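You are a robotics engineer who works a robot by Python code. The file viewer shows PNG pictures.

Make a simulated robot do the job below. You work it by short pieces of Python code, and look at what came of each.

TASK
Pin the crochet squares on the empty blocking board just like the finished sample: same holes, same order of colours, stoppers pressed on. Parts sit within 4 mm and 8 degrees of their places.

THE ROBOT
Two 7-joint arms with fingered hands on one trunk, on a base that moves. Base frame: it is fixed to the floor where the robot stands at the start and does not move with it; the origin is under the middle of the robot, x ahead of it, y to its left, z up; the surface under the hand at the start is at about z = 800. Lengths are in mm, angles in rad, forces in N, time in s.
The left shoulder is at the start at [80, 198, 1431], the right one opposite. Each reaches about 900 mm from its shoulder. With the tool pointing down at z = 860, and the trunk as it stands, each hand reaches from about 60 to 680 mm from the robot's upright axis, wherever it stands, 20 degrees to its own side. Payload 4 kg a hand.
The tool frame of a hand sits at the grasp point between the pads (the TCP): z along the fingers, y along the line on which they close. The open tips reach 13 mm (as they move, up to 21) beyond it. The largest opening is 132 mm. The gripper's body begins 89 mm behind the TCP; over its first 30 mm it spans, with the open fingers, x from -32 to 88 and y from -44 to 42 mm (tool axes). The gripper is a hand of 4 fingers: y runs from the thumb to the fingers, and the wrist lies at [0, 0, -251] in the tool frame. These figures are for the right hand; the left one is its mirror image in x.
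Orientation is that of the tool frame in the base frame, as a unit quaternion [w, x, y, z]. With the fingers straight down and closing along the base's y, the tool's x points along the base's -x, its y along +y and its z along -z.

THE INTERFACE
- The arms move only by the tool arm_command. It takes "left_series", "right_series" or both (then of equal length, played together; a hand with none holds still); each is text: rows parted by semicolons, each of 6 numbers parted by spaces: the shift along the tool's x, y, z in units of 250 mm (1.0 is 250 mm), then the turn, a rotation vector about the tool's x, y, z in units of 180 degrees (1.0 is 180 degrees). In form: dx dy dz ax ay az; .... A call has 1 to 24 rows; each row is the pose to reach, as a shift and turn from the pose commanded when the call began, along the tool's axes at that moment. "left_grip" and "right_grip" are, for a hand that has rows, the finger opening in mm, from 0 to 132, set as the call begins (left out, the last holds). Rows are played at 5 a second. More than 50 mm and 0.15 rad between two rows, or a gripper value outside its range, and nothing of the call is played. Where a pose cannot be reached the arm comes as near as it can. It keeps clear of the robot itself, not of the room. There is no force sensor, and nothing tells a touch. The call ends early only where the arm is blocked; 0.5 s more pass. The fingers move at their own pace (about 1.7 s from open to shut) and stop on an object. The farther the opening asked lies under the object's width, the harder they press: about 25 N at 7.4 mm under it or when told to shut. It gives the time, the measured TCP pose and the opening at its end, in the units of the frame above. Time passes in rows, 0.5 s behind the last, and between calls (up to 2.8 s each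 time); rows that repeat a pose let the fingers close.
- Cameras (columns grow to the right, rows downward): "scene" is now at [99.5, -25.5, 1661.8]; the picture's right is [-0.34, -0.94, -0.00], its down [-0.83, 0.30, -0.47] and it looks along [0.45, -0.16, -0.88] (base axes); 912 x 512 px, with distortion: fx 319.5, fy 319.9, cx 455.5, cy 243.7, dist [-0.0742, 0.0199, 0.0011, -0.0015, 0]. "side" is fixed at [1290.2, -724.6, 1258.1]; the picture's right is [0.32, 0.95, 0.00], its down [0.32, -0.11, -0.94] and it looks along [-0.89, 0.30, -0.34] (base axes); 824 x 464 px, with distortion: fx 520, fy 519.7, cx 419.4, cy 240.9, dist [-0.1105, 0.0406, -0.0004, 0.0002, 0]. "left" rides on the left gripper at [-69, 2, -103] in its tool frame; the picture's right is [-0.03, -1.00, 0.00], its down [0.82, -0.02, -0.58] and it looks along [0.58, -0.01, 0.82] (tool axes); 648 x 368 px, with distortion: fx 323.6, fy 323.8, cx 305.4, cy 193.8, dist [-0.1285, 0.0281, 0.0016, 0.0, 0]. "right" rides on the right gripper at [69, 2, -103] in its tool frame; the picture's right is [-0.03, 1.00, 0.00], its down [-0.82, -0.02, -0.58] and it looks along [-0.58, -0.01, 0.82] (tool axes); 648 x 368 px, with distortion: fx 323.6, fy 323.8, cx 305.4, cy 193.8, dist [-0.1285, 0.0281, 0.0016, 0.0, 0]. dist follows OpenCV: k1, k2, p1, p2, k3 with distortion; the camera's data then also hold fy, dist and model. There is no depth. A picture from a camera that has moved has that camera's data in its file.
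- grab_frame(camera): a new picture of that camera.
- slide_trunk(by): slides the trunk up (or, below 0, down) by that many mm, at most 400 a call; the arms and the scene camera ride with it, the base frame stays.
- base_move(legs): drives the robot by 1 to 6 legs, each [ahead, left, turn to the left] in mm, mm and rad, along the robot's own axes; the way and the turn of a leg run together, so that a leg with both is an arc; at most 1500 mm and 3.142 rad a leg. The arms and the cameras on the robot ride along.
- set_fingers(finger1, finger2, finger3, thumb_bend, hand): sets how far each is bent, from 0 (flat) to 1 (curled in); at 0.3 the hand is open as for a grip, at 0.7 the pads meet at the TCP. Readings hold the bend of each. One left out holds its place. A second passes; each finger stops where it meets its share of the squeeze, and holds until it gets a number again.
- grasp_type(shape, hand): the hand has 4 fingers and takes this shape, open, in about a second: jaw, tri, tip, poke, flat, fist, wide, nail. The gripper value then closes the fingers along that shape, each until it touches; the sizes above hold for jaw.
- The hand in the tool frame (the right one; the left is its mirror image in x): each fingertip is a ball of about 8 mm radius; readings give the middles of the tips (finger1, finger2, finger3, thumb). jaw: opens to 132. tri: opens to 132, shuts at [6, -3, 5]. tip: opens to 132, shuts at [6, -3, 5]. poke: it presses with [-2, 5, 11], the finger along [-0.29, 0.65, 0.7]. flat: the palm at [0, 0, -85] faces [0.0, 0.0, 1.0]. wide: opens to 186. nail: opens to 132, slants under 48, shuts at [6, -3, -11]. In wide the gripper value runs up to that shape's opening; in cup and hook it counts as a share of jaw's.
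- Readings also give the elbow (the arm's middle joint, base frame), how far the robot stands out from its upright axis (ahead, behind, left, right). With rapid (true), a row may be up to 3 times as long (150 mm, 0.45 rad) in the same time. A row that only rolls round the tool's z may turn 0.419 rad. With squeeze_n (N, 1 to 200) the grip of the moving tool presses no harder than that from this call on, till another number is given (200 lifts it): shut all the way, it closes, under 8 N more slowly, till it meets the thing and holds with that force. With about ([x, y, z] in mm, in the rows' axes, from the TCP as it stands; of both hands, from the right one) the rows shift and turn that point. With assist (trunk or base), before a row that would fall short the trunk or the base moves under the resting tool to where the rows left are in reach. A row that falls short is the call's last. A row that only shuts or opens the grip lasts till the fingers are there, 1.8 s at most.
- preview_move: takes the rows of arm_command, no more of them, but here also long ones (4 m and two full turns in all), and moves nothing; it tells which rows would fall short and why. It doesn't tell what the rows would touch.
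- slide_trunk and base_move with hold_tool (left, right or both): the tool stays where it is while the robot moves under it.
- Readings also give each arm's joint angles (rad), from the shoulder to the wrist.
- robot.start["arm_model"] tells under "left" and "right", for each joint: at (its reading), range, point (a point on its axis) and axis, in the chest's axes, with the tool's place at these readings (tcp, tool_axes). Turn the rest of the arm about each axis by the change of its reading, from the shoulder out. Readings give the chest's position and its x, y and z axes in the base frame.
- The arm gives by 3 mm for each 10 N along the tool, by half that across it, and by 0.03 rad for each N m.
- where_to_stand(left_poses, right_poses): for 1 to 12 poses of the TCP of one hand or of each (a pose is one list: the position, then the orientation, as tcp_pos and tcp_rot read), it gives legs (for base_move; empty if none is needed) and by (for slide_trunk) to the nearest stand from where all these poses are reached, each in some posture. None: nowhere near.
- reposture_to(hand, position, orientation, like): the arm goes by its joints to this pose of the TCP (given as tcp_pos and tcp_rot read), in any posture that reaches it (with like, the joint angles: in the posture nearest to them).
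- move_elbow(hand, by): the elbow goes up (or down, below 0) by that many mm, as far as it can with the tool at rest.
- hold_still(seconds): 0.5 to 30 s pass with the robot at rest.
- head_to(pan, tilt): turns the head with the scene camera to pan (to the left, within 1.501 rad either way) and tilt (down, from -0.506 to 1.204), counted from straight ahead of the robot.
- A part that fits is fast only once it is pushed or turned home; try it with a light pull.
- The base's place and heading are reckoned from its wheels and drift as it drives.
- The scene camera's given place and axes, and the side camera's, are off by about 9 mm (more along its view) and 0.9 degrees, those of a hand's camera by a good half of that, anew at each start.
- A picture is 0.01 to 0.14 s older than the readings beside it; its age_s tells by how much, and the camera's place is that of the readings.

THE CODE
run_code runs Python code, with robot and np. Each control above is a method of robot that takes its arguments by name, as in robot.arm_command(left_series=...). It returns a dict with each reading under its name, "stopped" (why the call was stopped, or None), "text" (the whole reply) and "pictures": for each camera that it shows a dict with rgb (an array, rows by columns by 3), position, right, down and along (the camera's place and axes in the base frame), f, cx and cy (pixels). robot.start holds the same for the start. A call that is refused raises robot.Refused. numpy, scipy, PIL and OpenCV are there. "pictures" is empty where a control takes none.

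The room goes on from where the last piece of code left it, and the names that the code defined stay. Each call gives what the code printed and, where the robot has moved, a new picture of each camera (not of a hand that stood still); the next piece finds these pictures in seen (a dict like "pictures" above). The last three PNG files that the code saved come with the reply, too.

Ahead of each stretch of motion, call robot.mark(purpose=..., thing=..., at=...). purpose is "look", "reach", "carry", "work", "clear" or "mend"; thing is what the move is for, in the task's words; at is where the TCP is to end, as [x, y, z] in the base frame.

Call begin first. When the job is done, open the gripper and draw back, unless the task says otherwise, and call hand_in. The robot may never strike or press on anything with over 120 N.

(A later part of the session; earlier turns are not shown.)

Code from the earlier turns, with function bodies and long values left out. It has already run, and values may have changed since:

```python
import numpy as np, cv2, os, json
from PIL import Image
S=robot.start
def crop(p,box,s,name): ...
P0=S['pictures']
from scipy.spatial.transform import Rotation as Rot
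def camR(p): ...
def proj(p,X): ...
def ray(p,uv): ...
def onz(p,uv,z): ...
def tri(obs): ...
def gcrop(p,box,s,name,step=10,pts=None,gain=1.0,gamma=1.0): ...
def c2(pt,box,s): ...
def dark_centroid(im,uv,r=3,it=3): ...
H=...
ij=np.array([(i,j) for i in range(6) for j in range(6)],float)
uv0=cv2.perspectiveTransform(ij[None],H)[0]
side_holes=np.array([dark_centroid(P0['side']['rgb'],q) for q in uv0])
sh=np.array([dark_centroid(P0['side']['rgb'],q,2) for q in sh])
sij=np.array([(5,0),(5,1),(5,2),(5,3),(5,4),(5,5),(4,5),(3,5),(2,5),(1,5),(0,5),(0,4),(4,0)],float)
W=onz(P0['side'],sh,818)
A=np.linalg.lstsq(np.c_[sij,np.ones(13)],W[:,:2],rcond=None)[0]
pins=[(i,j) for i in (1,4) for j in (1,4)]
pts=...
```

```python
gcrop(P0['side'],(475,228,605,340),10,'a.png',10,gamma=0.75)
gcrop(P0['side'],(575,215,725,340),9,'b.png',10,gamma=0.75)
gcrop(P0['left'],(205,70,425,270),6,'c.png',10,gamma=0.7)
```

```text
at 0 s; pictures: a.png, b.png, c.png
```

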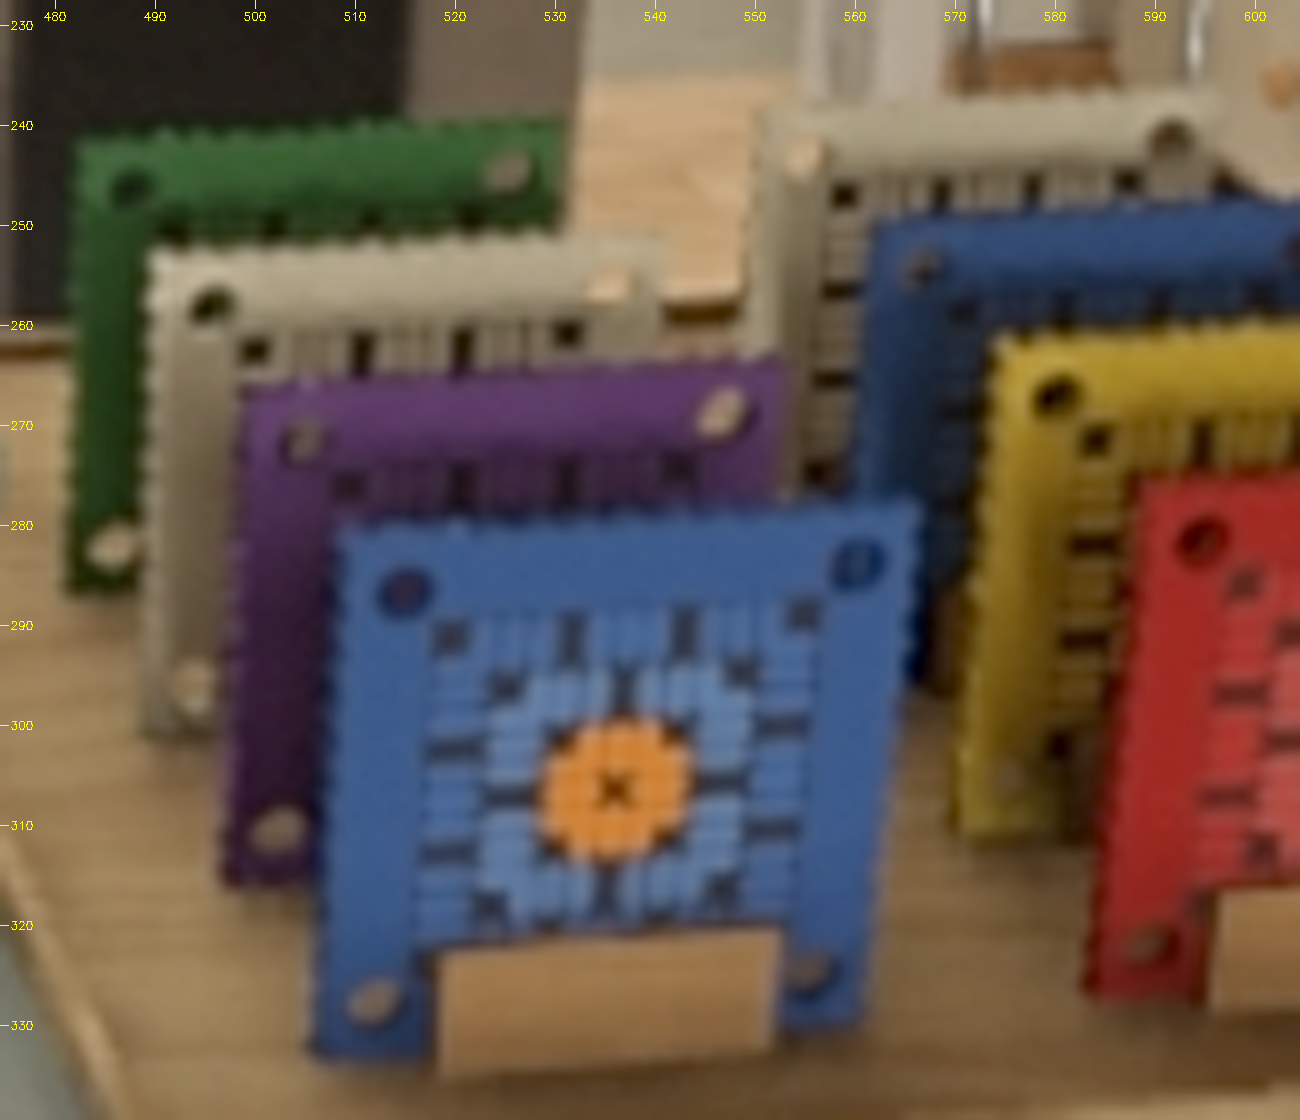

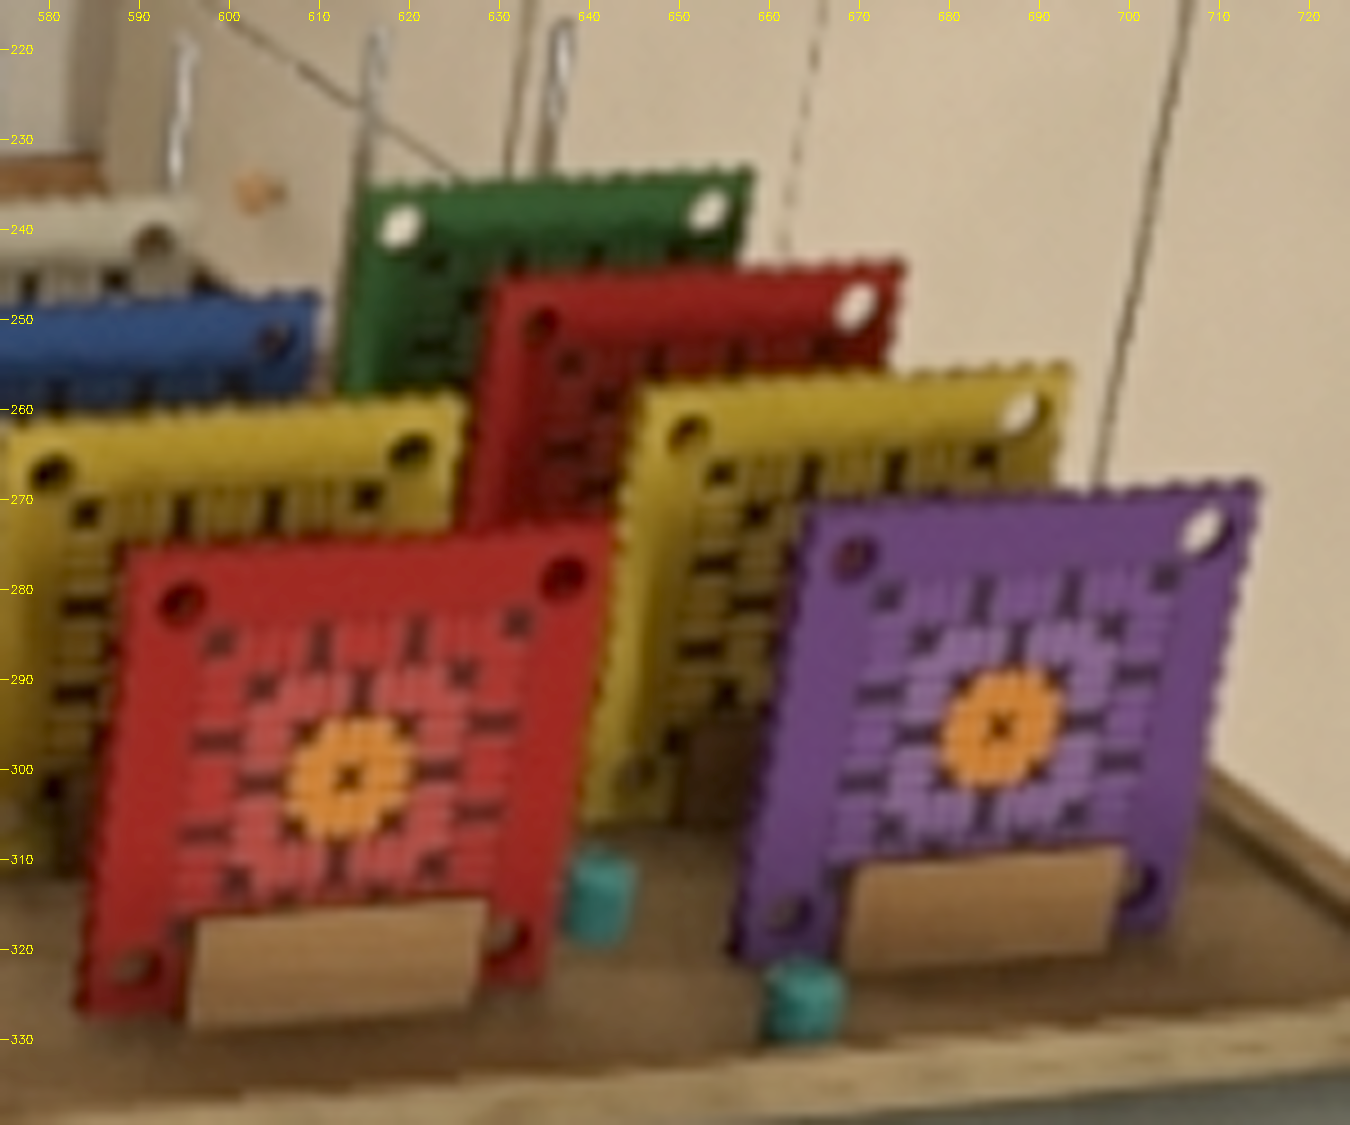

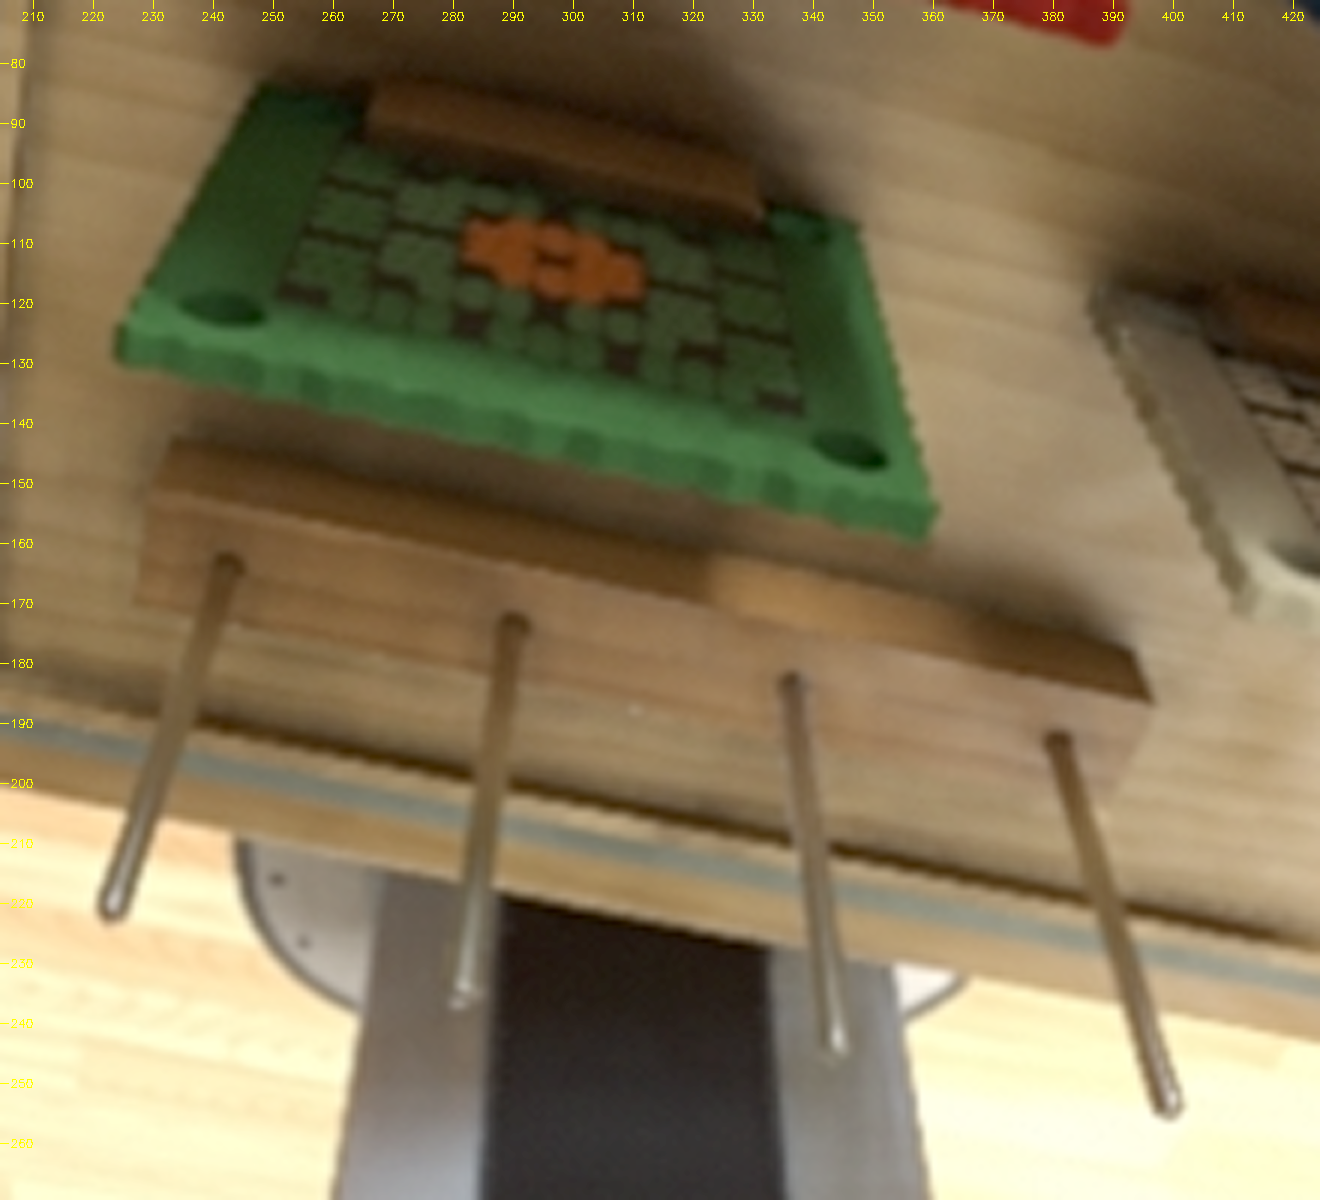

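```python
class BA:
    def __init__(s): s.val={}; s.prior={}; s.obs=[]; s.pics={}; s.extra=[]
    def par(s,n,v,sig):
        v=np.atleast_1d(np.array(v,float)); s.val[n]=v.copy(); s.prior[n]=(v.copy(),np.ones(len(v))*np.array(sig,float))
    def pic(s,n,p,mount,noise=None,frame=None):
        s.pics[n]=(p,mount,noise is not None,frame)
        if noise is not None: s.par('n_'+n,np.zeros(6),[noise[0]]*3+[noise[1]]*3)
    def cam(s,n,V=None):
        V=V or s.val; p,m,nz,fr=s.pics[n]; d=V[m]+(V['n_'+n] if nz else 0)
        q=corr(p,d)
        if fr is not None:
            f=V[fr]; Rz=Rot.from_euler('z',f[2]).as_matrix()
            q['position']=Rz@q['position']+np.r_[f[:2],0]
            for k in ('right','down','along'): q[k]=Rz@q[k]
        return q
    def add(s,n,fn,uv,sig=0.4,tag=''): s.obs.append((n,fn,np.atleast_2d(np.array(uv,float)),sig,tag))
    def res(s,V):
        C={n:s.cam(n,V) for n in s.pics}
        r=[((proj(C[n],fn(V))-uv)/sig).ravel() for n,fn,uv,sig,t in s.obs]
        r+=[np.atleast_1d(e(V,C)) for e in s.extra]
        return np.concatenate(r)
    def solve(s,free=None,it=12,verbose=True):
        names=list(free or s.val); idx=np.cumsum([0]+[len(s.val[n]) for n in names])
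        sg=np.concatenate([s.prior[n][1] for n in names]); m=np.concatenate([s.prior[n][0] for n in names])
        def un(x):
            V=dict(s.val); y=m+x*sg
            for n,a,b in zip(names,idx,idx[1:]): V[n]=y[a:b]
            return V
        x=(np.concatenate([s.val[n] for n in names])-m)/sg
        for k in range(it):
            r=s.res(un(x)); J=np.zeros((len(r),len(x)))
            for i in range(len(x)):
                d=x.copy(); d[i]+=1e-4; J[:,i]=(s.res(un(d))-r)/1e-4
            w=1/np.maximum(1,np.abs(r)/2) if k>0 else np.ones(len(r))
            Hh=J.T@(J*w[:,None])+np.eye(len(x)); dx=-np.linalg.solve(Hh,J.T@(w*r)+x); x=x+dx
            if np.abs(dx).max()<2e-3 and k>1: break
        s.val=un(x); sd=np.sqrt(np.diag(np.linalg.inv(Hh)))*sg
        s.sd={n:sd[a:b] for n,a,b in zip(names,idx,idx[1:])}
        r=s.res(s.val)
        if verbose: print('rms',np.sqrt((r**2).mean()).round(2),'n',len(r),'prior',(x**2).sum().round(1),'of',len(x))
    def show(s,*pre):
        for n in s.val:
            if any(n.startswith(p) for p in pre): print(n,np.array2string(s.val[n],precision=3),'+-',np.array2string(s.sd.get(n,np.zeros(1)),precision=3))
    def bad(s,th=2.5):
        for n,fn,uv,sig,t in s.obs:
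            e=proj(s.cam(n),fn(s.val))-uv
            if np.abs(e).max()/sig>th: print(n,t,e[np.abs(e).max(1)/sig>th].round(1).tolist())
def corr(p,d):
    R=camR(p); q=dict(p); q['position']=p['position']+R.T@d[:3]
    R2=Rot.from_rotvec(d[3:]).as_matrix()@R; q['right'],q['down'],q['along']=R2
    return q
def dirs(h): return np.array([np.cos(h),np.sin(h),0]),np.array([-np.sin(h),np.cos(h),0])
def hole(V,ij,name='board'):
    b=V[name]; u,v=dirs(b[2]); ij=np.atleast_2d(np.array(ij,float))-2.5
    return np.r_[b[:2],V['bz']]+V['pitch'][0]*(ij[:,:1]*u+ij[:,1:]*v)
def sqpt(V,n,abc):
    # a: to the left in hole half-spacings, b: up in the same, c: face (+1 far, -1 near)
    s=V[n]; u,v=dirs(s[2]); abc=np.atleast_2d(np.array(abc,float)); hs=1.5*V['pitch'][0]
    up=np.array([0,0,1.])*np.cos(s[3])+u*np.sin(s[3]); nn=u*np.cos(s[3])-np.array([0,0,1.])*np.sin(s[3])
    return np.r_[s[:2],V['sqz']]+abc[:,:1]*hs*v+abc[:,1:2]*hs*up+abc[:,2:]*V['sqt'][0]/2*nn
def tool(r,h):
    q=r[h+'_tcp_rot']; return np.array(r[h+'_tcp_pos'],float),Rot.from_quat([q[1],q[2],q[3],q[0]]).as_matrix()
B=BA()
B.par('m_side',np.zeros(6),[6,6,10,.011,.011,.011]); B.par('m_scene',np.zeros(6),[6,6,10,.011,.011,.011])
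B.par('m_left',np.zeros(6),[3,3,5,.007,.007,.007]); B.par('m_right',np.zeros(6),[3,3,5,.007,.007,.007])
B.pic('side',P0['side'],'m_side'); B.pic('scene0',P0['scene'],'m_scene',(.5,.002))
B.pic('L0',P0['left'],'m_left',(.4,.002)); B.pic('R0',P0['right'],'m_right',(.4,.002))
B.par('board',[544,-552,-.31],[30,30,.1]); B.par('sample',[537,-835,-.62],[30,30,.1]); B.par('bz',818,10); B.par('pitch',26,1.5)
B.par('sqz',856,15); B.par('sqt',5.8,.3)
tu,tv=dirs(np.radians(-12))
for c in range(3):
    for r in range(4):
        B.par(f'sq{c}{r}',np.r_[(tu*(480+68*r)+tv*(-150+140*c))[:2],-.21,0],[40,40,.05,.015])
B.add('side',lambda V:hole(V,ij),side_holes,.2,'board'); B.add('side',lambda V:hole(V,sij,'sample'),sh,.25,'sample')
rij=[(i,5) for i in range(6)]+[(i,4) for i in range(6)]+[(5,3)]
ruv=[dark_centroid(P0['right']['rgb'],c2(q,(140,190),8)) for q in [(421,355),(409,474),(396,583),(387,686),(376,778),(369,866),(252,315),(244,436),(238,547),(233,651),(229,746),(223,834)]]+[c2((82,803),(140,190),8)]
B.add('R0',lambda V:hole(V,rij),ruv,.25,'board')
scij=[(5,5),(4,5),(3,5),(2,5),(1,5),(0,4),(0,3),(0,2),(0,1),(0,0)]
B.add('scene0',lambda V:hole(V,scij,'sample'),[c2(q,(595,140),14) for q in [(241,328),(234,404),(229,481),(226,558),(222,637),(324,744),(428,770),(538,795),(645,818),(759,848)]],.25,'sample')
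def addsq(pic,box,s,face,items,sig=.4):
    for n,lst in items.items():
        abc=[(a,b,face) for a,b,_ in lst]
        B.add(pic,(lambda V,n=n,abc=abc:sqpt(V,'sq'+n,abc)),[c2(q,box,s) for _,_,q in lst],sig,n)
addsq('side',(475,228),10,1,{'00':[(-1,1,(130,189)),(1,1,(510,171)),(-1,-1,(113,547))],'01':[(-1,1,(211,306)),(1,1,(611,286)),(-1,-1,(195,687))],
 '02':[(-1,1,(302,441)),(1,1,(724,413)),(-1,-1,(278,832))],'03':[(-1,1,(405,592)),(1,1,(858,563)),(-1,-1,(375,1003)),(1,-1,(812,972)),(0,0,(615,790))],
 '10':[(-1,1,(806,158)),(1,1,(1171,139))],'11':[(-1,1,(924,266))]})
addsq('side',(575,215),9,1,{'11':[(1,1,(272,342))],'12':[(-1,1,(50,472)),(1,1,(410,451))],'13':[(-1,1,(181,603)),(1,1,(563,578)),(-1,-1,(138,968)),(1,-1,(508,938)),(0,0,(348,778))],
 '20':[(-1,1,(402,227)),(1,1,(709,211))],'21':[(-1,1,(540,323)),(1,1,(858,305))],'22':[(-1,1,(688,433)),(1,1,(1022,413)),(-1,-1,(634,773))],
 '23':[(-1,1,(854,558)),(1,1,(1207,531)),(-1,-1,(790,916)),(1,-1,(1138,884)),(0,0,(1000,728))]})
addsq('R0',(295,110),5,-1,{'00':[(-1,1,(351,537)),(1,1,(771,600)),(0,0,(518,434)),(-1,-1,(294,296))],'01':[(-1,1,(253,783)),(1,1,(632,832)),(0,0,(414,666)),(-1,-1,(224,526))],
 '02':[(-1,1,(175,981)),(1,1,(516,1019)),(-1,-1,(154,718))],'03':[(-1,1,(112,1136)),(1,1,(422,1165)),(-1,-1,(105,876))],'13':[(-1,1,(653,1184)),(-1,-1,(583,932))],'12':[(-1,1,(770,1042))],'11':[(-1,1,(900,871))]})
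addsq('L0',(205,70),6,1,{'20':[(1,1,(221,309)),(-1,1,(849,451)),(0,0,(552,261))]})
addsq('L0',(0,0),2.2,1,{'21':[(1,1,(567,70)),(-1,1,(822,136)),(0,0,(697,82))],'11':[(0,0,(1064,189))],'10':[(0,0,(988,332)),(1,1,(926,358))],'00':[(0,0,(1249,405))]},.8)
addsq('scene0',(350,130),4,-1,{'00':[(0,0,(544,509))],'01':[(0,0,(530,432))],'02':[(0,0,(514,362))],'03':[(0,0,(502,295))],'10':[(0,0,(349,534))],'11':[(0,0,(339,456))],'12':[(0,0,(331,385))],'13':[(0,0,(322,316))],'20':[(0,0,(150,559))],'21':[(0,0,(148,480))],'22':[(0,0,(147,407))]},.5)
B.par('pinz',[826,915],[10,15])
for k,(b,t,sb,st) in enumerate(zip([(1059,741),(793,684),(514,624),(229,565)],[(1168,1106),(837,1048),(462,996),(112,911)],[(428.6,293),(412,294),(394,296),(376,298)],[c2(q,(350,130),4) for q in [(310,603),(234,612),(153,622),(76,634)]])):
    B.par(f'pin{k}',(tu*400+tv*(40+45*k))[:2],40); B.par(f'pinl{k}',[0,0],1.5)
    B.add('L0',lambda V,k=k:np.array([np.r_[V[f'pin{k}'],V['pinz'][0]],np.r_[V[f'pin{k}']+V[f'pinl{k}'],V['pinz'][1]]]),[c2(b,(205,70),6),c2(t,(205,70),6)],.4,f'pin{k}')
    B.add('scene0',lambda V,k=k:np.array([np.r_[V[f'pin{k}'],V['pinz'][0]],np.r_[V[f'pin{k}']+V[f'pinl{k}'],V['pinz'][1]]]),[sb,st],.8,f'pin{k}')
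    if k>0: B.add('side',lambda V,k=k:np.r_[V[f'pin{k}']+V[f'pinl{k}'],V['pinz'][1]],c2([None,(187,47),(377,33),(563,24)][k],(575,215),9),.5,f'pintop{k}')
B.solve(); B.show('m_','board','sample','bz','pitch','sq','pin'); B.bad()
```

```text
rms 0.7 n 334 prior 21.5 of 118
m_side [ 4.159 -4.833 -3.287  0.006 -0.003 -0.007] +- [3.873 2.632 6.265 0.001 0.003 0.001]
m_scene [  7.018  -3.01  -14.232   0.004   0.006  -0.007] +- [3.645 3.787 5.225 0.004 0.004 0.004]
m_left [ 1.131 -0.354  0.217 -0.004  0.011  0.003] +- [2.317 2.36  2.588 0.005 0.004 0.004]
m_right [ 1.516 -1.506  7.024 -0.004  0.005  0.005] +- [2.245 2.352 2.601 0.003 0.003 0.003]
board [ 553.845 -548.866   -0.316] +- [2.609 2.894 0.003]
sample [ 542.009 -830.675   -0.638] +- [3.132 4.248 0.004]
bz [822.] +- [2.662]
pitch [25.968] +- [0.154]
sqz [857.155] +- [2.572]
sqt [5.893] +- [0.291]
sq00 [ 438.796 -241.918   -0.207    0.005] +- [2.278 1.999 0.008 0.007]
sq01 [ 499.196 -255.047   -0.213   -0.   ] +- [2.302 2.007 0.009 0.008]
sq02 [ 560.689 -268.86    -0.214   -0.001] +- [2.396 2.043 0.011 0.009]
sq03 [ 621.651 -281.955   -0.215    0.005] +- [2.515 2.095 0.01  0.008]
sq10 [ 469.632 -104.781   -0.214   -0.001] +- [2.358 2.053 0.018 0.013]
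sq11 [ 530.197 -118.896   -0.206    0.004] +- [2.378 2.042 0.017 0.013]
sq12 [ 590.15  -131.355   -0.21     0.002] +- [2.543 2.081 0.018 0.014]
sq13 [ 651.639 -145.158   -0.218    0.001] +- [2.585 2.095 0.012 0.008]
sq20 [499.536  31.175  -0.218  -0.005] +- [2.426 2.326 0.007 0.009]
sq21 [559.759  17.582  -0.216  -0.001] +- [2.475 2.296 0.009 0.011]
sq22 [620.199   4.835  -0.204  -0.003] +- [2.671 2.441 0.017 0.012]
sq23 [681.424  -8.565  -0.211  -0.008] +- [2.764 2.462 0.013 0.01 ]
pinz [825.914 917.05 ] +- [2.951 2.504]
pin0 [402.92 -60.07] +- [2.494 2.204]
pinl0 [0.116 0.265] +- [0.818 0.646]
pin1 [413.738 -11.286] +- [2.5   2.293]
pinl1 [-0.152 -0.005] +- [0.784 0.569]
pin2 [424.482  37.893] +- [2.527 2.442]
pinl2 [-2.567  2.133] +- [0.763 0.546]
pin3 [435.29   86.289] +- [2.568 2.64 ]
pinl3 [-0.403 -0.003] +- [0.739 0.575]
side board [[-0.1, -0.5]]
side sample [[1.5, 0.8]]
at 0 s; pictures: none, as the robot has not moved
```

```python
AM=S['arm_model']
def rodr(a,t):
    K=np.array([[0,-a[2],a[1]],[a[2],0,-a[0]],[-a[1],a[0],0]]); return np.eye(3)+np.sin(t)*K+(1-np.cos(t))*K@K
ARM={h:dict(at=np.array(AM[h]['at']),rg=np.array(AM[h]['range']),pt=np.array(AM[h]['point']),ax=np.array([np.array(a)/np.linalg.norm(a) for a in AM[h]['axis']]),tcp=np.array(AM[h]['tcp']),R=Rot.from_matrix(np.array(AM[h]['tool_axes']).T).as_matrix()) for h in AM}
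def fk(h,q):
    A=ARM[h]; R=np.eye(3); t=np.zeros(3); P=[];X=[]
    for i in range(7):
        P.append(R@A['pt'][i]+t); X.append(R@A['ax'][i])
        Ri=rodr(A['ax'][i],q[i]-A['at'][i]); t=R@(A['pt'][i]-Ri@A['pt'][i])+t; R=R@Ri
    return R@A['tcp']+t,R@A['R'],np.array(P),np.array(X)
def ik(h,p,R,q0,it=80,marg=0.03):
    q=np.array(q0,float); rg=ARM[h]['rg']
    for k in range(it):
        pp,RR,P,X=fk(h,q); e=np.r_[(p-pp)/300,Rot.from_matrix(R@RR.T).as_rotvec()]
        if np.linalg.norm(e)<3e-4: break
        J=np.vstack([np.cross(X,pp-P).T/300,X.T]); w=np.ones(7)
        for _ in range(3):
            dq=w*(J*w).T.dot(np.linalg.solve((J*w)@(J*w).T+1e-3*np.eye(6),e))
            lim=((q+dq<rg[:,0]+marg)&(dq<0)&(q<=rg[:,0]+marg+1e-6))|((q+dq>rg[:,1]-marg)&(dq>0)&(q>=rg[:,1]-marg-1e-6))
            if not lim.any(): break
            w[lim]=0
        dq*=min(1,0.3/max(1e-9,np.abs(dq).max())); q=np.clip(q+dq,rg[:,0]+marg,rg[:,1]-marg)
    return q,np.linalg.norm(e)
def tochest(st,p,R):
    Rz=Rot.from_euler('z',st[2]).as_matrix(); return Rz.T@(np.array(p,float)-np.array([st[0],st[1],st[3]]))-np.array([2,0,0]),Rz.T@R
def fromchest(st,p):
    Rz=Rot.from_euler('z',st[2]).as_matrix(); return (p+np.array([2,0,0]))@Rz.T+np.array([st[0],st[1],st[3]])
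def mkR(z,y):
    z=np.array(z,float); z/=np.linalg.norm(z); y=np.array(y,float); y=y-z*(y@z); y/=np.linalg.norm(y); return np.c_[np.cross(y,z),y,z]
Z=np.array([0,0,1.])
rng=np.random.default_rng(0)
def allik(h,st,p,R,n=25):
    pc,Rc=tochest(st,p,R); out=[]
    for k in range(n):
        rg=ARM[h]['rg']; q0=rng.uniform(rg[:,0],rg[:,1]); q0[:4]=[rng.uniform(-1,1),rng.uniform(-.7,1),rng.uniform(0,1.2),rng.uniform(.5,2)]
        q,e=ik(h,pc,Rc,q0)
        if e<1e-3 and not any(np.abs(q[[0,4,5,6]]-o[[0,4,5,6]]).max()<.3 for o in out): out.append(q)
    return out
for h in ('left','right'):
    print(h,np.linalg.norm(np.diff(ARM[h]['pt'],axis=0),axis=1), np.degrees(np.arccos([ARM[h]['ax'][4]@ARM[h]['ax'][5],ARM[h]['ax'][5]@ARM[h]['ax'][6]])))
    print(fk(h,np.zeros(7))[0],fk(h,np.zeros(7))[1],fk(h,np.zeros(7))[2],fk(h,np.zeros(7))[3],sep='\n')
tu,tv=dirs(-.213); bu,bv=dirs(-.316)
for n in ('board','sq00','sq03','sq20','sq23','pin0','pin3'): print(n,B.val[n][:2]@tu[:2],B.val[n][:2]@tv[:2])
sc=B.cam('scene0'); sd=B.cam('side')
for q in [(434,505),(631,577),(243,370),(218,322)]:
    X=onz(sc,c2(q,(350,130),4),816)[0]; print('stop',X,X@tu,X@tv)
X=onz(sc,[(370,327),(540,303),(400,361)],[800,800,0][0]); print(X@tu, onz(sc,[(400,361)],0)@tu)
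```

```text
left [100.1  167.91 171.71 104.06 207.44  70.  ] [59.99 59.99]
[  79.17  197.91 -892.07]
[[-0.  1.  0.]
 [ 1.  0. -0.]
 [-0.  0. -1.]]
[[  77.3   198.6   100.2 ]
 [  77.51  198.51    0.1 ]
 [  77.86  198.39 -167.81]
 [ 114.15  198.29 -335.64]
 [  78.31  198.16 -433.33]
 [  78.78  198.   -640.77]
 [  78.86  197.99 -710.77]]
[[-0.    0.    1.  ]
 [ 0.   -1.    0.  ]
 [ 0.   -1.    0.  ]
 [ 0.   -1.    0.  ]
 [-0.    0.    1.  ]
 [-0.   -0.87  0.5 ]
 [-0.    0.    1.  ]]
right [100.1  167.94 171.72 104.   207.51  70.  ] [59.99 59.99]
[  79.08 -197.22 -891.79]
[[ 0.  1.  0.]
 [ 1. -0. -0.]
 [-0.  0. -1.]]
[[  77.3  -196.5   100.5 ]
 [  77.46 -196.5     0.4 ]
 [  77.76 -196.68 -167.54]
 [ 114.11 -196.76 -335.36]
 [  78.25 -196.83 -432.99]
 [  78.61 -197.05 -640.49]
 [  78.72 -197.1  -710.49]]
[[ 0.   -0.   -1.  ]
 [-0.   -1.    0.  ]
 [-0.   -1.    0.  ]
 [-0.   -1.    0.  ]
 [ 0.   -0.   -1.  ]
 [ 0.   -0.87 -0.5 ]
 [ 0.   -0.   -1.  ]]
board 657.3549396773815 -419.3837853847952
sq00 480.01933639304866 -143.6923513408984
sq03 667.2059849329497 -144.17007718606283
sq20 481.6566039770719 136.0689000567047
sq23 667.8348141802084 135.6768461289984
pin0 406.51279933742705 26.462478760994856
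pin3 407.2119321759759 176.3567222426447
stop [ 484.86 -174.93  816.  ] 510.8855336962981 -68.47768611808951
stop [ 380.08 -288.65  816.  ] 432.51273985443083 -201.78431533951013
stop [649.38 -74.74 816.  ] 650.5003948393643 64.22144823773591
stop [700.64 -68.66 816.  ] 699.3168001187033 80.9998817779083
[338.13 337.12 237.12] [364.56]
at 0 s; pictures: none, as the robot has not moved
```

```python
def T(u,v,z): return tu*u+tv*v+Z*z
def hd(h): return dirs(h)[0]
def Rsq(h,tilt,sg):
    # tilt 0: down, pi/2: ahead
    u=hd(h); z=-Z*np.cos(tilt)+u*np.sin(tilt); y=(u*np.cos(tilt)+Z*np.sin(tilt))*sg; return mkR(z,y)
def Rpin(h,pitch=0):
    u,v=dirs(h); return mkR(u*np.cos(pitch)-Z*np.sin(pitch),v)
def interp(p0,R0,p1,R1,n):
    rv=Rot.from_matrix(R1@R0.T).as_rotvec()
    return [(p0+(p1-p0)*s,Rot.from_rotvec(rv*s).as_matrix()@R0) for s in np.linspace(0,1,n+1)[1:]]
def follow(h,st,q,way,n=8):
    out=[]; worst=0
    pc,Rc,_,_=fk(h,q)
    for name,p,R in way:
        p1,R1=tochest(st,p,R); w=0; jm=0
        for pp,RR in interp(pc,Rc,p1,R1,n):
            q2,e=ik(h,pp,RR,q,40); w=max(w,e); jm=max(jm,np.abs(q2-q).max()); q=q2
        pc,Rc=p1,R1; P=fk(h,q)[2]
        el=fromchest(st,P[3]); out.append((name,w,jm,q.copy(),np.array([el@tu,el@tv,el[2]])))
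    return out
def report(o):
    for name,w,jm,q,el in o: print(f'{name:10s} err {w*300:5.1f} jump {jm:.2f}',q,el.round(0))
ub,vb=70,-375
st=np.r_[T(ub,vb,0)[:2],-.213,1330]
q0=ARM['left']['at']
for sg in (1,-1):
    way=[('pre',T(350,26,900),Rpin(-.213+.3)),('pin0',T(407,26,885),Rpin(-.213+.3)),('up',T(407,26,930),Rpin(-.213+.3)),('mid',T(430,-250,960),Rpin(-.3)),('ins',T(690,-462,890),Rpin(-.316)),('mid',T(430,-250,960),Rpin(-.3)),('pin3',T(407,176,885),Rpin(-.213+.3)),('mid',T(430,-250,960),Rpin(-.3)),('ins',T(614,-385,890),Rpin(-.316))]
    for u,v in ((667,-144),(668,136),(480,136),(480,-144)):
        way+=[('back',T(560,-410,960),Rsq(-.316,np.pi/2,sg)),('over',T(u,v,935),Rsq(-.213,0,sg)),('grasp',T(u,v,892),Rsq(-.213,0,sg)),('lift',T(u,v,925),Rsq(-.213,0,sg)),('tilt',T(u,v,990),Rsq(-.213,.7,sg)),('hover',T(622,-416,925),Rsq(-.316,np.pi/2,sg)),('low',T(622,-416,865),Rsq(-.316,np.pi/2,sg))]
    print('sg',sg); report(follow('left',st,q0,way))
```

```text
sg 1
pre        err  30.0 jump 1.81 [ 1.84 -0.34 -0.41  2.03  2.17 -1.87  0.29] [ 189. -318. 1026.]
pin0       err   0.1 jump 0.07 [ 1.44 -0.34 -0.42  1.97  2.12 -1.38  0.01] [ 132. -320. 1025.]
up         err   0.0 jump 0.02 [ 1.44 -0.4  -0.39  2.14  2.05 -1.36  0.14] [ 129. -336. 1032.]
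mid        err  38.5 jump 0.65 [-0.05 -0.8  -0.21  2.26  2.83 -0.39 -1.09] [ -93. -166. 1093.]
ins        err  74.7 jump 1.62 [-0.73  0.35 -0.28  1.22  1.01  0.79  0.24] [ 228. -247. 1008.]
mid        err   0.1 jump 0.22 [-1.05 -0.68 -0.3   2.28  1.07  1.16  0.01] [  38.   18. 1076.]
pin3       err   0.1 jump 2.26 [ 1.51 -0.01 -0.25  1.6  -1.9   1.45  2.48] [ 150. -186.  991.]
mid        err   0.1 jump 2.25 [-1.05 -0.7  -0.27  2.27  1.07  1.16  0.01] [  38.   19. 1076.]
ins        err   0.1 jump 0.17 [-0.71 -0.01 -0.24  1.61  1.08  0.74  0.18] [ 143. -171.  991.]
back       err   0.0 jump 0.26 [-0.91 -0.15 -0.17  1.9   1.33  0.95 -1.83] [ 124. -142.  993.]
over       err 173.0 jump 0.89 [-0.19 -0.21  1.63  0.06  2.43  1.47 -2.97] [ 285. -202. 1177.]
grasp      err 171.4 jump 0.05 [-0.18 -0.2   1.55  0.06  2.46  1.41 -2.97] [ 286. -201. 1165.]
lift       err 170.0 jump 0.02 [-0.19 -0.22  1.63  0.06  2.44  1.45 -2.97] [ 282. -202. 1175.]
tilt       err 157.5 jump 0.35 [-0.14 -0.81  1.63  0.86  2.49  1.04 -2.97] [ 176. -180. 1126.]
hover      err  61.2 jump 0.37 [-0.77 -0.35  0.58  1.16  1.13  0.8  -1.48] [ 161. -187. 1017.]
low        err   0.0 jump 0.03 [-0.77 -0.19  0.39  1.01  0.91  0.87 -1.24] [ 176. -202. 1008.]
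back       err   0.0 jump 0.06 [-0.91 -0.58  0.69  1.36  1.22  0.95 -1.68] [ 127. -147. 1027.]
over       err 309.4 jump 0.73 [ 0.34 -0.17  1.47  0.06  2.83  0.88 -2.97] [ 285. -128. 1155.]
grasp      err 308.0 jump 1.46 [ 0.37  1.36 -0.42  0.06  2.83  0.73 -2.97] [ 449.  -61. 1224.]
lift       err 276.0 jump 0.01 [ 0.37  1.41 -0.42  0.06  2.83  0.8  -2.97] [ 453.  -60. 1241.]
tilt       err 268.8 jump 0.11 [ 0.44  1.38 -0.42  0.06  2.83  0.18 -2.97] [ 441.  -38. 1230.]
hover      err 276.4 jump 0.35 [-0.15  0.98 -0.42  0.06  2.83 -1.08 -2.97] [ 407. -215. 1115.]
low        err 273.5 jump 0.01 [-0.13  0.92 -0.42  0.06  2.83 -1.1  -2.97] [ 392. -208. 1098.]
back       err 319.6 jump 0.03 [-0.07  0.88 -0.42  0.06  2.83 -1.36 -2.97] [ 385. -193. 1088.]
over       err 365.5 jump 1.73 [ 0.47  1.29 -0.42  0.06  2.83  0.83 -2.97] [ 429.  -36. 1203.]
grasp      err 362.7 jump 0.01 [ 0.47  1.21 -0.42  0.06  2.83  0.72 -2.97] [ 419.  -40. 1178.]
lift       err 360.3 jump 0.01 [ 0.47  1.27 -0.42  0.06  2.83  0.81 -2.97] [ 427.  -37. 1197.]
tilt       err 363.1 jump 0.47 [ 0.82  0.94 -0.42  0.06  2.83 -0.85 -2.97] [ 320.    5. 1102.]
hover      err 343.3 jump 0.21 [-0.15  0.98 -0.42  0.06  2.83 -1.08 -2.97] [ 407. -215. 1115.]
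low        err 273.5 jump 0.01 [-0.13  0.92 -0.42  0.06  2.83 -1.1  -2.97] [ 392. -208. 1098.]
back       err 319.6 jump 0.03 [-0.07  0.88 -0.42  0.06  2.83 -1.36 -2.97] [ 385. -193. 1088.]
over       err 355.9 jump 2.31 [-0.22  1.37 -0.42  0.06  2.38  1.62 -2.97] [ 463. -247. 1228.]
grasp      err 264.4 jump 0.01 [-0.2   1.3  -0.42  0.06  2.42  1.51 -2.97] [ 457. -240. 1206.]
lift       err 262.2 jump 0.01 [-0.22  1.35 -0.42  0.06  2.39  1.6  -2.97] [ 462. -246. 1222.]
tilt       err 367.8 jump 0.02 [-0.22  1.51 -0.42  0.06  2.31  1.45 -2.97] [ 475. -248. 1274.]
hover      err 364.3 jump 1.92 [-0.81  0.91 -0.42  0.06  0.31  1.64 -0.87] [ 317. -352. 1095.]
low        err  93.8 jump 0.01 [-0.79  0.85 -0.42  0.06  0.3   1.57 -0.8 ] [ 311. -340. 1082.]
sg -1
pre        err  30.0 jump 1.81 [ 1.84 -0.34 -0.41  2.03  2.17 -1.87  0.29] [ 189. -318. 1026.]
pin0       err   0.1 jump 0.07 [ 1.44 -0.34 -0.42  1.97  2.12 -1.38  0.01] [ 132. -320. 1025.]
up         err   0.0 jump 0.02 [ 1.44 -0.4  -0.39  2.14  2.05 -1.36  0.14] [ 129. -336. 1032.]
mid        err  38.5 jump 0.65 [-0.05 -0.8  -0.21  2.26  2.83 -0.39 -1.09] [ -93. -166. 1093.]
ins        err  74.7 jump 1.62 [-0.73  0.35 -0.28  1.22  1.01  0.79  0.24] [ 228. -247. 1008.]
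mid        err   0.1 jump 0.22 [-1.05 -0.68 -0.3   2.28  1.07  1.16  0.01] [  38.   18. 1076.]
pin3       err   0.1 jump 2.26 [ 1.51 -0.01 -0.25  1.6  -1.9   1.45  2.48] [ 150. -186.  991.]
mid        err   0.1 jump 2.25 [-1.05 -0.7  -0.27  2.27  1.07  1.16  0.01] [  38.   19. 1076.]
ins        err   0.1 jump 0.17 [-0.71 -0.01 -0.24  1.61  1.08  0.74  0.18] [ 143. -171.  991.]
back       err   0.0 jump 0.15 [-0.91 -0.15 -0.17  1.9   1.33  0.95  1.31] [ 123. -142.  993.]
over       err   0.0 jump 0.46 [ 0.06  0.52  0.25  1.24  2.    2.69 -1.2 ] [ 376. -162. 1090.]
grasp      err   0.0 jump 0.03 [ 0.06  0.55  0.11  1.25  2.19  2.46 -1.02] [ 368. -163. 1076.]
lift       err   0.1 jump 0.02 [ 0.06  0.53  0.2   1.25  2.05  2.64 -1.16] [ 374. -163. 1086.]
tilt       err   0.0 jump 0.12 [ 0.09  0.12  0.16  2.    2.58  1.92 -0.69] [ 250. -167. 1012.]
hover      err   0.1 jump 0.40 [-0.77  0.04 -0.24  1.68  1.25  0.78  1.53] [ 156. -182.  991.]
low        err   0.0 jump 0.04 [-0.77  0.13 -0.3   1.43  0.98  0.84  1.83] [ 170. -196.  992.]
back       err   0.0 jump 0.07 [-0.91 -0.13 -0.22  1.92  1.33  0.95  1.31] [ 123. -142.  993.]
over       err   0.8 jump 0.68 [ 0.54  1.11 -0.27  0.91  2.38  2.17 -1.3 ] [ 405.  -22. 1169.]
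grasp      err   0.0 jump 0.03 [ 0.54  1.12 -0.3   0.77  2.5   1.95 -1.18] [ 406.  -22. 1170.]
lift       err   0.1 jump 0.02 [ 0.54  1.11 -0.28  0.89  2.41  2.12 -1.27] [ 405.  -23. 1168.]
tilt       err  26.5 jump 0.19 [ 0.69  0.67 -0.31  1.83  2.83  2.02 -1.22] [ 303.  -51. 1055.]
hover      err  51.7 jump 0.70 [-0.77  0.06 -0.28  1.69  1.24  0.78  1.53] [ 156. -182.  991.]
low        err   0.0 jump 0.04 [-0.77  0.14 -0.33  1.45  0.98  0.84  1.83] [ 170. -196.  992.]
back       err   0.0 jump 0.08 [-0.91 -0.1  -0.26  1.94  1.33  0.95  1.31] [ 123. -142.  993.]
over       err   8.5 jump 0.63 [ 0.76  0.11  0.72  1.22  1.88  2.83 -2.02] [ 272.  -62. 1077.]
grasp      err   0.0 jump 0.04 [ 0.76  0.18  0.48  1.33  2.05  2.63 -1.84] [ 267.  -66. 1054.]
lift       err   0.1 jump 0.03 [ 0.76  0.13  0.65  1.26  1.91  2.79 -1.99] [ 271.  -62. 1070.]
tilt       err   8.5 jump 0.46 [ 1.07  0.27 -0.1   2.16  2.83  2.42 -1.66] [ 202.  -82. 1009.]
hover      err  63.1 jump 0.69 [-0.77  0.06 -0.28  1.69  1.24  0.78  1.53] [ 156. -182.  991.]
low        err   0.0 jump 0.04 [-0.77  0.14 -0.33  1.45  0.98  0.84  1.83] [ 170. -196.  992.]
back       err   0.0 jump 0.08 [-0.91 -0.1  -0.26  1.94  1.33  0.95  1.31] [ 123. -142.  993.]
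over       err   0.0 jump 0.58 [ 0.1  -0.55  1.21  1.39  1.87  2.83 -1.37] [ 194. -172. 1077.]
grasp      err   0.1 jump 0.04 [ 0.1  -0.44  0.93  1.51  2.01  2.68 -1.23] [ 190. -173. 1047.]
lift       err   0.1 jump 0.03 [ 0.1  -0.52  1.14  1.42  1.9   2.81 -1.34] [ 194. -172. 1069.]
tilt       err   0.0 jump 0.17 [ 0.19 -0.59  0.41  2.43  2.66  1.89 -0.76] [  62. -194. 1019.]
hover      err   0.0 jump 0.33 [-0.77  0.   -0.17  1.64  1.25  0.78  1.53] [ 156. -182.  991.]
low        err   0.0 jump 0.04 [-0.77  0.1  -0.24  1.4   0.98  0.84  1.83] [ 170. -196.  992.]
at 0 s; pictures: none, as the robot has not moved
```

```python
def margin(h,q):
    rg=ARM[h]['rg']; return np.minimum(q-rg[:,0],rg[:,1]-q)
def rsp(pc,pt,el,az,dist,upright=True):
    pass
def obs_pose(target,head,elev,dist,off=0.0):
    # right hand, camera on top, looking at target; off: target that far below the optical axis
    look=hd(head)*np.cos(elev)-Z*np.sin(elev); cam=target-look*dist
    pit=elev-np.radians(35.3)-off
    z=hd(head)*np.cos(pit)-Z*np.sin(pit); y=-dirs(head)[1]
    R=mkR(z,y); return cam-R@np.array([69,2,-103.]),R
for vb in (-350,-380):
  for zs in (1290,1330):
    st=np.r_[T(70,vb,0)[:2],-.213,zs]; print('==',vb,zs)
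    qs=np.array([-.77,.04,-.24,1.68,1.25,.78,0.0])
    hp=-.213+1.0
    way=[('ins0',T(700,-384,890),Rpin(-.316)),('mid',T(470,-230,950),Rpin(.2)),('pin0',T(407,26,885),Rpin(hp)),('up',T(407,26,930),Rpin(hp)),('mid',T(470,-230,950),Rpin(.2)),('ins',T(692,-462,890),Rpin(-.316)),('mid',T(470,-230,950),Rpin(.2)),('pin3',T(407,176,885),Rpin(hp)),('mid',T(470,-230,950),Rpin(.2)),('ins',T(614,-454,890),Rpin(-.316))]
    report(follow('left',st,qs,way))
    for name,p,R in [('sq23',T(668,136,892),Rsq(-.213,0,-1)),('sq20',T(480,136,930),Rsq(-.213,0,-1)),('sq00',T(480,-144,930),Rsq(-.213,0,-1)),('stopfar',T(699,81,820),Rsq(-.213,0,-1)),('stopput',T(692,-462,915),Rsq(-.213,0,-1))]:
        q,e=ik('left',*tochest(st,p,R),[0.3,0.5,0.2,1.2,2.1,2.5,-1.2],200); print(name,round(e*300,1),q)
    p,R=obs_pose(T(657,-419,875),-.316+np.pi/2,np.radians(38),300); print('obs',p@tu,p@tv,p[2],R[:,0],allik('right',st,p,R,12))
```

```text
== -350 1290
ins0       err   0.0 jump 0.03 [-0.6   0.21 -0.24  1.5   1.24  0.59  0.06] [ 203. -188.  957.]
mid        err   0.0 jump 0.20 [-1.11 -0.33 -0.2   2.15  0.99  1.84 -0.64] [102. -57. 967.]
pin0       err   0.0 jump 0.18 [-0.27 -0.46 -0.29  2.08  1.05  1.52 -0.2 ] [  -6. -108.  992.]
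up         err   0.0 jump 0.02 [-0.27 -0.52 -0.25  2.23  1.1   1.51 -0.33] [ -17. -105.  998.]
mid        err   0.0 jump 0.18 [-1.11 -0.33 -0.2   2.15  0.99  1.84 -0.64] [102. -57. 967.]
ins        err   0.0 jump 0.17 [-0.77  0.35 -0.26  1.33  1.19  0.79  0.02] [ 229. -229.  969.]
mid        err   0.0 jump 0.17 [-1.11 -0.32 -0.2   2.16  0.99  1.84 -0.64] [102. -57. 967.]
pin3       err   0.1 jump 0.36 [ 0.77 -0.36 -0.26  2.01  0.84  0.34  0.57] [  59. -239.  975.]
mid        err   0.1 jump 0.36 [-1.11 -0.32 -0.2   2.16  0.99  1.84 -0.64] [102. -57. 967.]
ins        err   0.0 jump 0.12 [-0.91  0.16 -0.25  1.56  1.23  0.95 -0.12] [ 180. -191.  954.]
sq23 0.1 [ 0.51  0.89  0.05  0.85  2.34  2.24 -1.31]
sq20 0.1 [ 0.72 -0.08  1.14  0.99  1.88  2.82 -1.98]
sq00 0.0 [ 0.02 -0.68  1.51  1.21  1.89  2.81 -1.27]
stopfar 0.1 [ 0.4   1.   -0.14  0.67  2.55  1.86 -0.99]
stopput 0.0 [-0.52  1.21 -0.21  0.68  2.44  2.06 -0.18]
obs 640.9483995986898 -554.837433871715 985.9230768022284 [0.01 0.04 1.  ] [array([ 0.51,  0.5 ,  0.37,  0.61, -2.71,  2.58,  1.97]), array([ 0.51,  0.76, -0.27,  1.06,  2.57, -2.6 ,  1.02])]
== -350 1330
ins0       err   0.0 jump 0.05 [-0.6   0.26 -0.28  1.34  0.99  0.64  0.32] [ 214. -195. 1000.]
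mid        err   0.1 jump 0.20 [-1.11 -0.29 -0.25  2.04  0.99  1.84 -0.52] [ 105.  -61. 1006.]
pin0       err   0.0 jump 0.18 [-0.27 -0.39 -0.33  1.94  1.01  1.54 -0.08] [   8. -112. 1025.]
up         err   0.0 jump 0.02 [-0.27 -0.46 -0.3   2.1   1.06  1.52 -0.21] [  -8. -108. 1033.]
mid        err   0.0 jump 0.18 [-1.11 -0.29 -0.25  2.04  0.99  1.84 -0.52] [ 105.  -61. 1006.]
ins        err   0.1 jump 0.18 [-0.77  0.43 -0.29  1.13  0.99  0.84  0.25] [ 241. -241. 1016.]
mid        err   0.1 jump 0.19 [-1.11 -0.28 -0.26  2.04  0.99  1.84 -0.52] [ 105.  -61. 1006.]
pin3       err   0.1 jump 0.36 [ 0.77 -0.3  -0.3   1.86  0.56  0.44  0.82] [  69. -230. 1010.]
mid        err   0.1 jump 0.36 [-1.11 -0.28 -0.26  2.04  0.99  1.84 -0.52] [ 105.  -61. 1006.]
ins        err   0.0 jump 0.12 [-0.91  0.22 -0.29  1.4   1.09  0.97  0.06] [ 188. -200.  996.]
sq23 0.0 [ 0.51  0.92 -0.04  0.8   2.45  2.06 -1.2 ]
sq20 0.0 [ 0.72  0.02  0.79  1.24  1.89  2.81 -1.97]
sq00 0.0 [ 0.02 -0.55  1.2   1.4   1.91  2.8  -1.26]
stopfar 2.9 [ 0.4   1.13 -0.19  0.36  2.69  1.54 -0.85]
stopput 0.1 [-0.52  1.28 -0.24  0.44  2.58  1.79 -0.04]
obs 640.9483995986898 -554.837433871715 985.9230768022284 [0.01 0.04 1.  ] [array([ 0.51,  0.85, -0.35,  0.88,  2.47, -2.56,  0.81]), array([ 0.51,  0.62,  0.44,  0.14, -2.75,  2.49,  1.74])]
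== -380 1290
ins0       err   0.0 jump 0.04 [-0.53  0.15 -0.24  1.56  1.24  0.51  0.09] [ 191. -206.  954.]
mid        err   0.0 jump 0.20 [-1.03 -0.4  -0.21  2.21  1.04  1.73 -0.56] [ 82. -69. 977.]
pin0       err   0.0 jump 0.19 [-0.03 -0.47 -0.29  2.09  1.09  1.23 -0.06] [ -16. -177.  994.]
up         err   0.0 jump 0.02 [-0.03 -0.53 -0.26  2.24  1.17  1.22 -0.2 ] [ -28. -176. 1001.]
mid        err   0.0 jump 0.19 [-1.03 -0.4  -0.21  2.21  1.04  1.73 -0.56] [ 82. -69. 977.]
ins        err   0.1 jump 0.16 [-0.72  0.28 -0.25  1.42  1.22  0.72  0.02] [ 217. -240.  962.]
mid        err   0.1 jump 0.16 [-1.03 -0.4  -0.21  2.21  1.04  1.73 -0.56] [ 82. -69. 977.]
pin3       err   0.1 jump 0.36 [ 0.88 -0.3  -0.24  1.96  0.61  0.23  0.85] [  82. -263.  967.]
mid        err   0.1 jump 0.36 [-1.03 -0.4  -0.21  2.21  1.04  1.73 -0.56] [ 82. -69. 977.]
ins        err   0.0 jump 0.11 [-0.86  0.09 -0.24  1.64  1.25  0.88 -0.11] [ 167. -201.  952.]
sq23 0.0 [ 0.55  1.   -0.02  0.74  2.41  2.12 -1.28]
sq20 0.1 [ 0.77  0.04  1.02  0.99  1.88  2.83 -2.03]
sq00 0.0 [ 0.11 -0.67  1.51  1.21  1.89  2.81 -1.37]
stopfar 0.2 [ 0.45  1.22 -0.21  0.33  2.66  1.6  -0.92]
stopput 0.0 [-0.48  1.09 -0.16  0.85  2.35  2.22 -0.31]
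obs 640.9483995986898 -554.837433871715 985.9230768022284 [0.01 0.04 1.  ] [array([ 0.46,  0.77, -0.39,  1.21,  2.5 , -2.49,  0.98]), array([ 0.46,  0.38,  0.83,  0.11,  2.37, -2.44,  0.65]), array([ 0.46,  0.36,  0.67,  0.39, -2.63,  2.46,  2.01])]
== -380 1330
ins0       err   0.0 jump 0.06 [-0.53  0.21 -0.27  1.4   0.96  0.56  0.38] [ 201. -212.  996.]
mid        err   0.1 jump 0.20 [-1.03 -0.36 -0.26  2.09  1.03  1.73 -0.44] [  85.  -73. 1015.]
pin0       err   0.0 jump 0.19 [-0.03 -0.4  -0.33  1.94  1.01  1.26  0.07] [  -1. -177. 1027.]
up         err   0.0 jump 0.02 [-0.03 -0.47 -0.3   2.11  1.09  1.23 -0.07] [ -18. -177. 1035.]
mid        err   0.0 jump 0.19 [-1.03 -0.36 -0.26  2.09  1.03  1.74 -0.44] [  85.  -73. 1015.]
ins        err   0.1 jump 0.17 [-0.72  0.35 -0.29  1.24  1.01  0.77  0.25] [ 228. -249. 1007.]
mid        err   0.1 jump 0.17 [-1.03 -0.35 -0.27  2.09  1.03  1.73 -0.44] [  85.  -73. 1015.]
pin3       err   0.1 jump 0.36 [ 0.88 -0.25 -0.27  1.81  0.32  0.35  1.09] [  91. -254. 1004.]
mid        err   0.1 jump 0.36 [-1.03 -0.36 -0.26  2.09  1.03  1.73 -0.44] [  85.  -73. 1015.]
ins        err   0.0 jump 0.11 [-0.86  0.15 -0.28  1.49  1.1   0.91  0.08] [ 174. -209.  993.]
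sq23 0.1 [ 0.55  1.05 -0.11  0.64  2.52  1.92 -1.17]
sq20 0.0 [ 0.77  0.16  0.63  1.26  1.87  2.83 -2.03]
sq00 0.0 [ 0.11 -0.54  1.19  1.39  1.9   2.8  -1.36]
stopfar 18.1 [ 0.45  1.26 -0.27  0.22  2.74  1.43 -0.85]
stopput 0.0 [-0.48  1.08 -0.17  0.74  2.47  2.03 -0.2 ]
obs 640.9483995986898 -554.837433871715 985.9230768022284 [0.01 0.04 1.  ] [array([ 0.46,  0.47,  0.55,  0.23,  2.34, -2.42,  0.58]), array([ 0.46,  0.55,  0.14,  0.72, -2.63,  2.46,  2.  ])]
at 0 s; pictures: none, as the robot has not moved
```

```python
robot.mark(purpose='reach',thing='pins',at=[float(x) for x in T(597,-333,900)])
r=robot.base_move(legs=[[0,-200,-0.213],[47,-157,0]])
print(r['text']); r1=r
if not r['stopped']:
    r=robot.slide_trunk(by=-110); print(r['text'])
```

```text
time: 3.4
left_tcp_pos: [516.6, -447.9, 1010.9]
left_tcp_rot: [-0.001, 0.105, 0.994, 0.001]
left_gripper_width: 132.2
left_shape: jaw
left_bend: [0.3, 0.3, 0.3, 0.3]
left_fingertips: [[-18.9, 74.1, 4.0], [18.3, 74.3, 5.0], [17.8, -74.6, 5.1], [-17.9, -74.0, 4.6]]
left_joint angles: [-0.374, 0.398, 0.213, 1.417, 1.948, 2.751, -2.391]
left_elbow: [274.1, -285.1, 1160.6]
right_tcp_pos: [243.7, -746.0, 1008.9]
right_tcp_rot: [-0.001, 0.105, 0.995, 0.001]
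right_gripper_width: 131.8
right_shape: jaw
right_bend: [0.3, 0.3, 0.3, 0.3]
right_fingertips: [[18.1, 74.2, 5.3], [-18.4, 74.7, 4.8], [-16.9, -73.5, 4.9], [17.3, -73.5, 4.7]]
right_joint angles: [0.489, -0.737, 1.117, 1.635, 1.154, -2.705, -0.906]
right_elbow: [19.1, -558.1, 1162.5]
trunk travel left (down, up): [-840.0, 0.0]
robot x, y, heading: [-5.9, -358.4, -0.209]
stands out: [625.0, 275.0, 283.0, 411.0]
chest position: [-3.6, -360.6, 1429.7]
chest axes: [[0.9781, -0.2079, -0.0022], [0.2079, 0.9781, 0.0021], [0.0017, -0.0025, 1.0]]
head pan, tilt: [-0.351, 1.075]
time: 5.3
left_tcp_pos: [516.0, -447.1, 900.4]
left_tcp_rot: [-0.001, 0.105, 0.994, 0.0]
left_gripper_width: 132.2
left_shape: jaw
left_bend: [0.3, 0.3, 0.3, 0.3]
left_fingertips: [[-18.9, 74.1, 4.0], [18.3, 74.3, 5.0], [17.8, -74.6, 5.1], [-17.9, -74.0, 4.6]]
left_joint angles: [-0.375, 0.41, 0.188, 1.431, 1.95, 2.749, -2.388]
left_elbow: [271.1, -286.4, 1052.6]
right_tcp_pos: [240.8, -743.3, 899.0]
right_tcp_rot: [-0.001, 0.105, 0.995, 0.001]
right_gripper_width: 131.8
right_shape: jaw
right_bend: [0.3, 0.3, 0.3, 0.3]
right_fingertips: [[18.1, 74.2, 5.3], [-18.4, 74.7, 4.8], [-16.9, -73.5, 4.9], [17.3, -73.5, 4.7]]
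right_joint angles: [0.49, -0.737, 1.108, 1.639, 1.147, -2.697, -0.915]
right_elbow: [16.9, -553.7, 1054.6]
trunk travel left (down, up): [-730.0, 110.0]
robot x, y, heading: [-5.9, -358.3, -0.209]
stands out: [624.0, 275.0, 285.0, 409.0]
chest position: [-4.9, -358.6, 1321.8]
chest axes: [[0.9782, -0.2078, -0.0015], [0.2078, 0.9782, 0.0006], [0.0014, -0.0009, 1.0]]
head pan, tilt: [-0.351, 1.075]
at 5 s; pictures: scene, right, left, side
```

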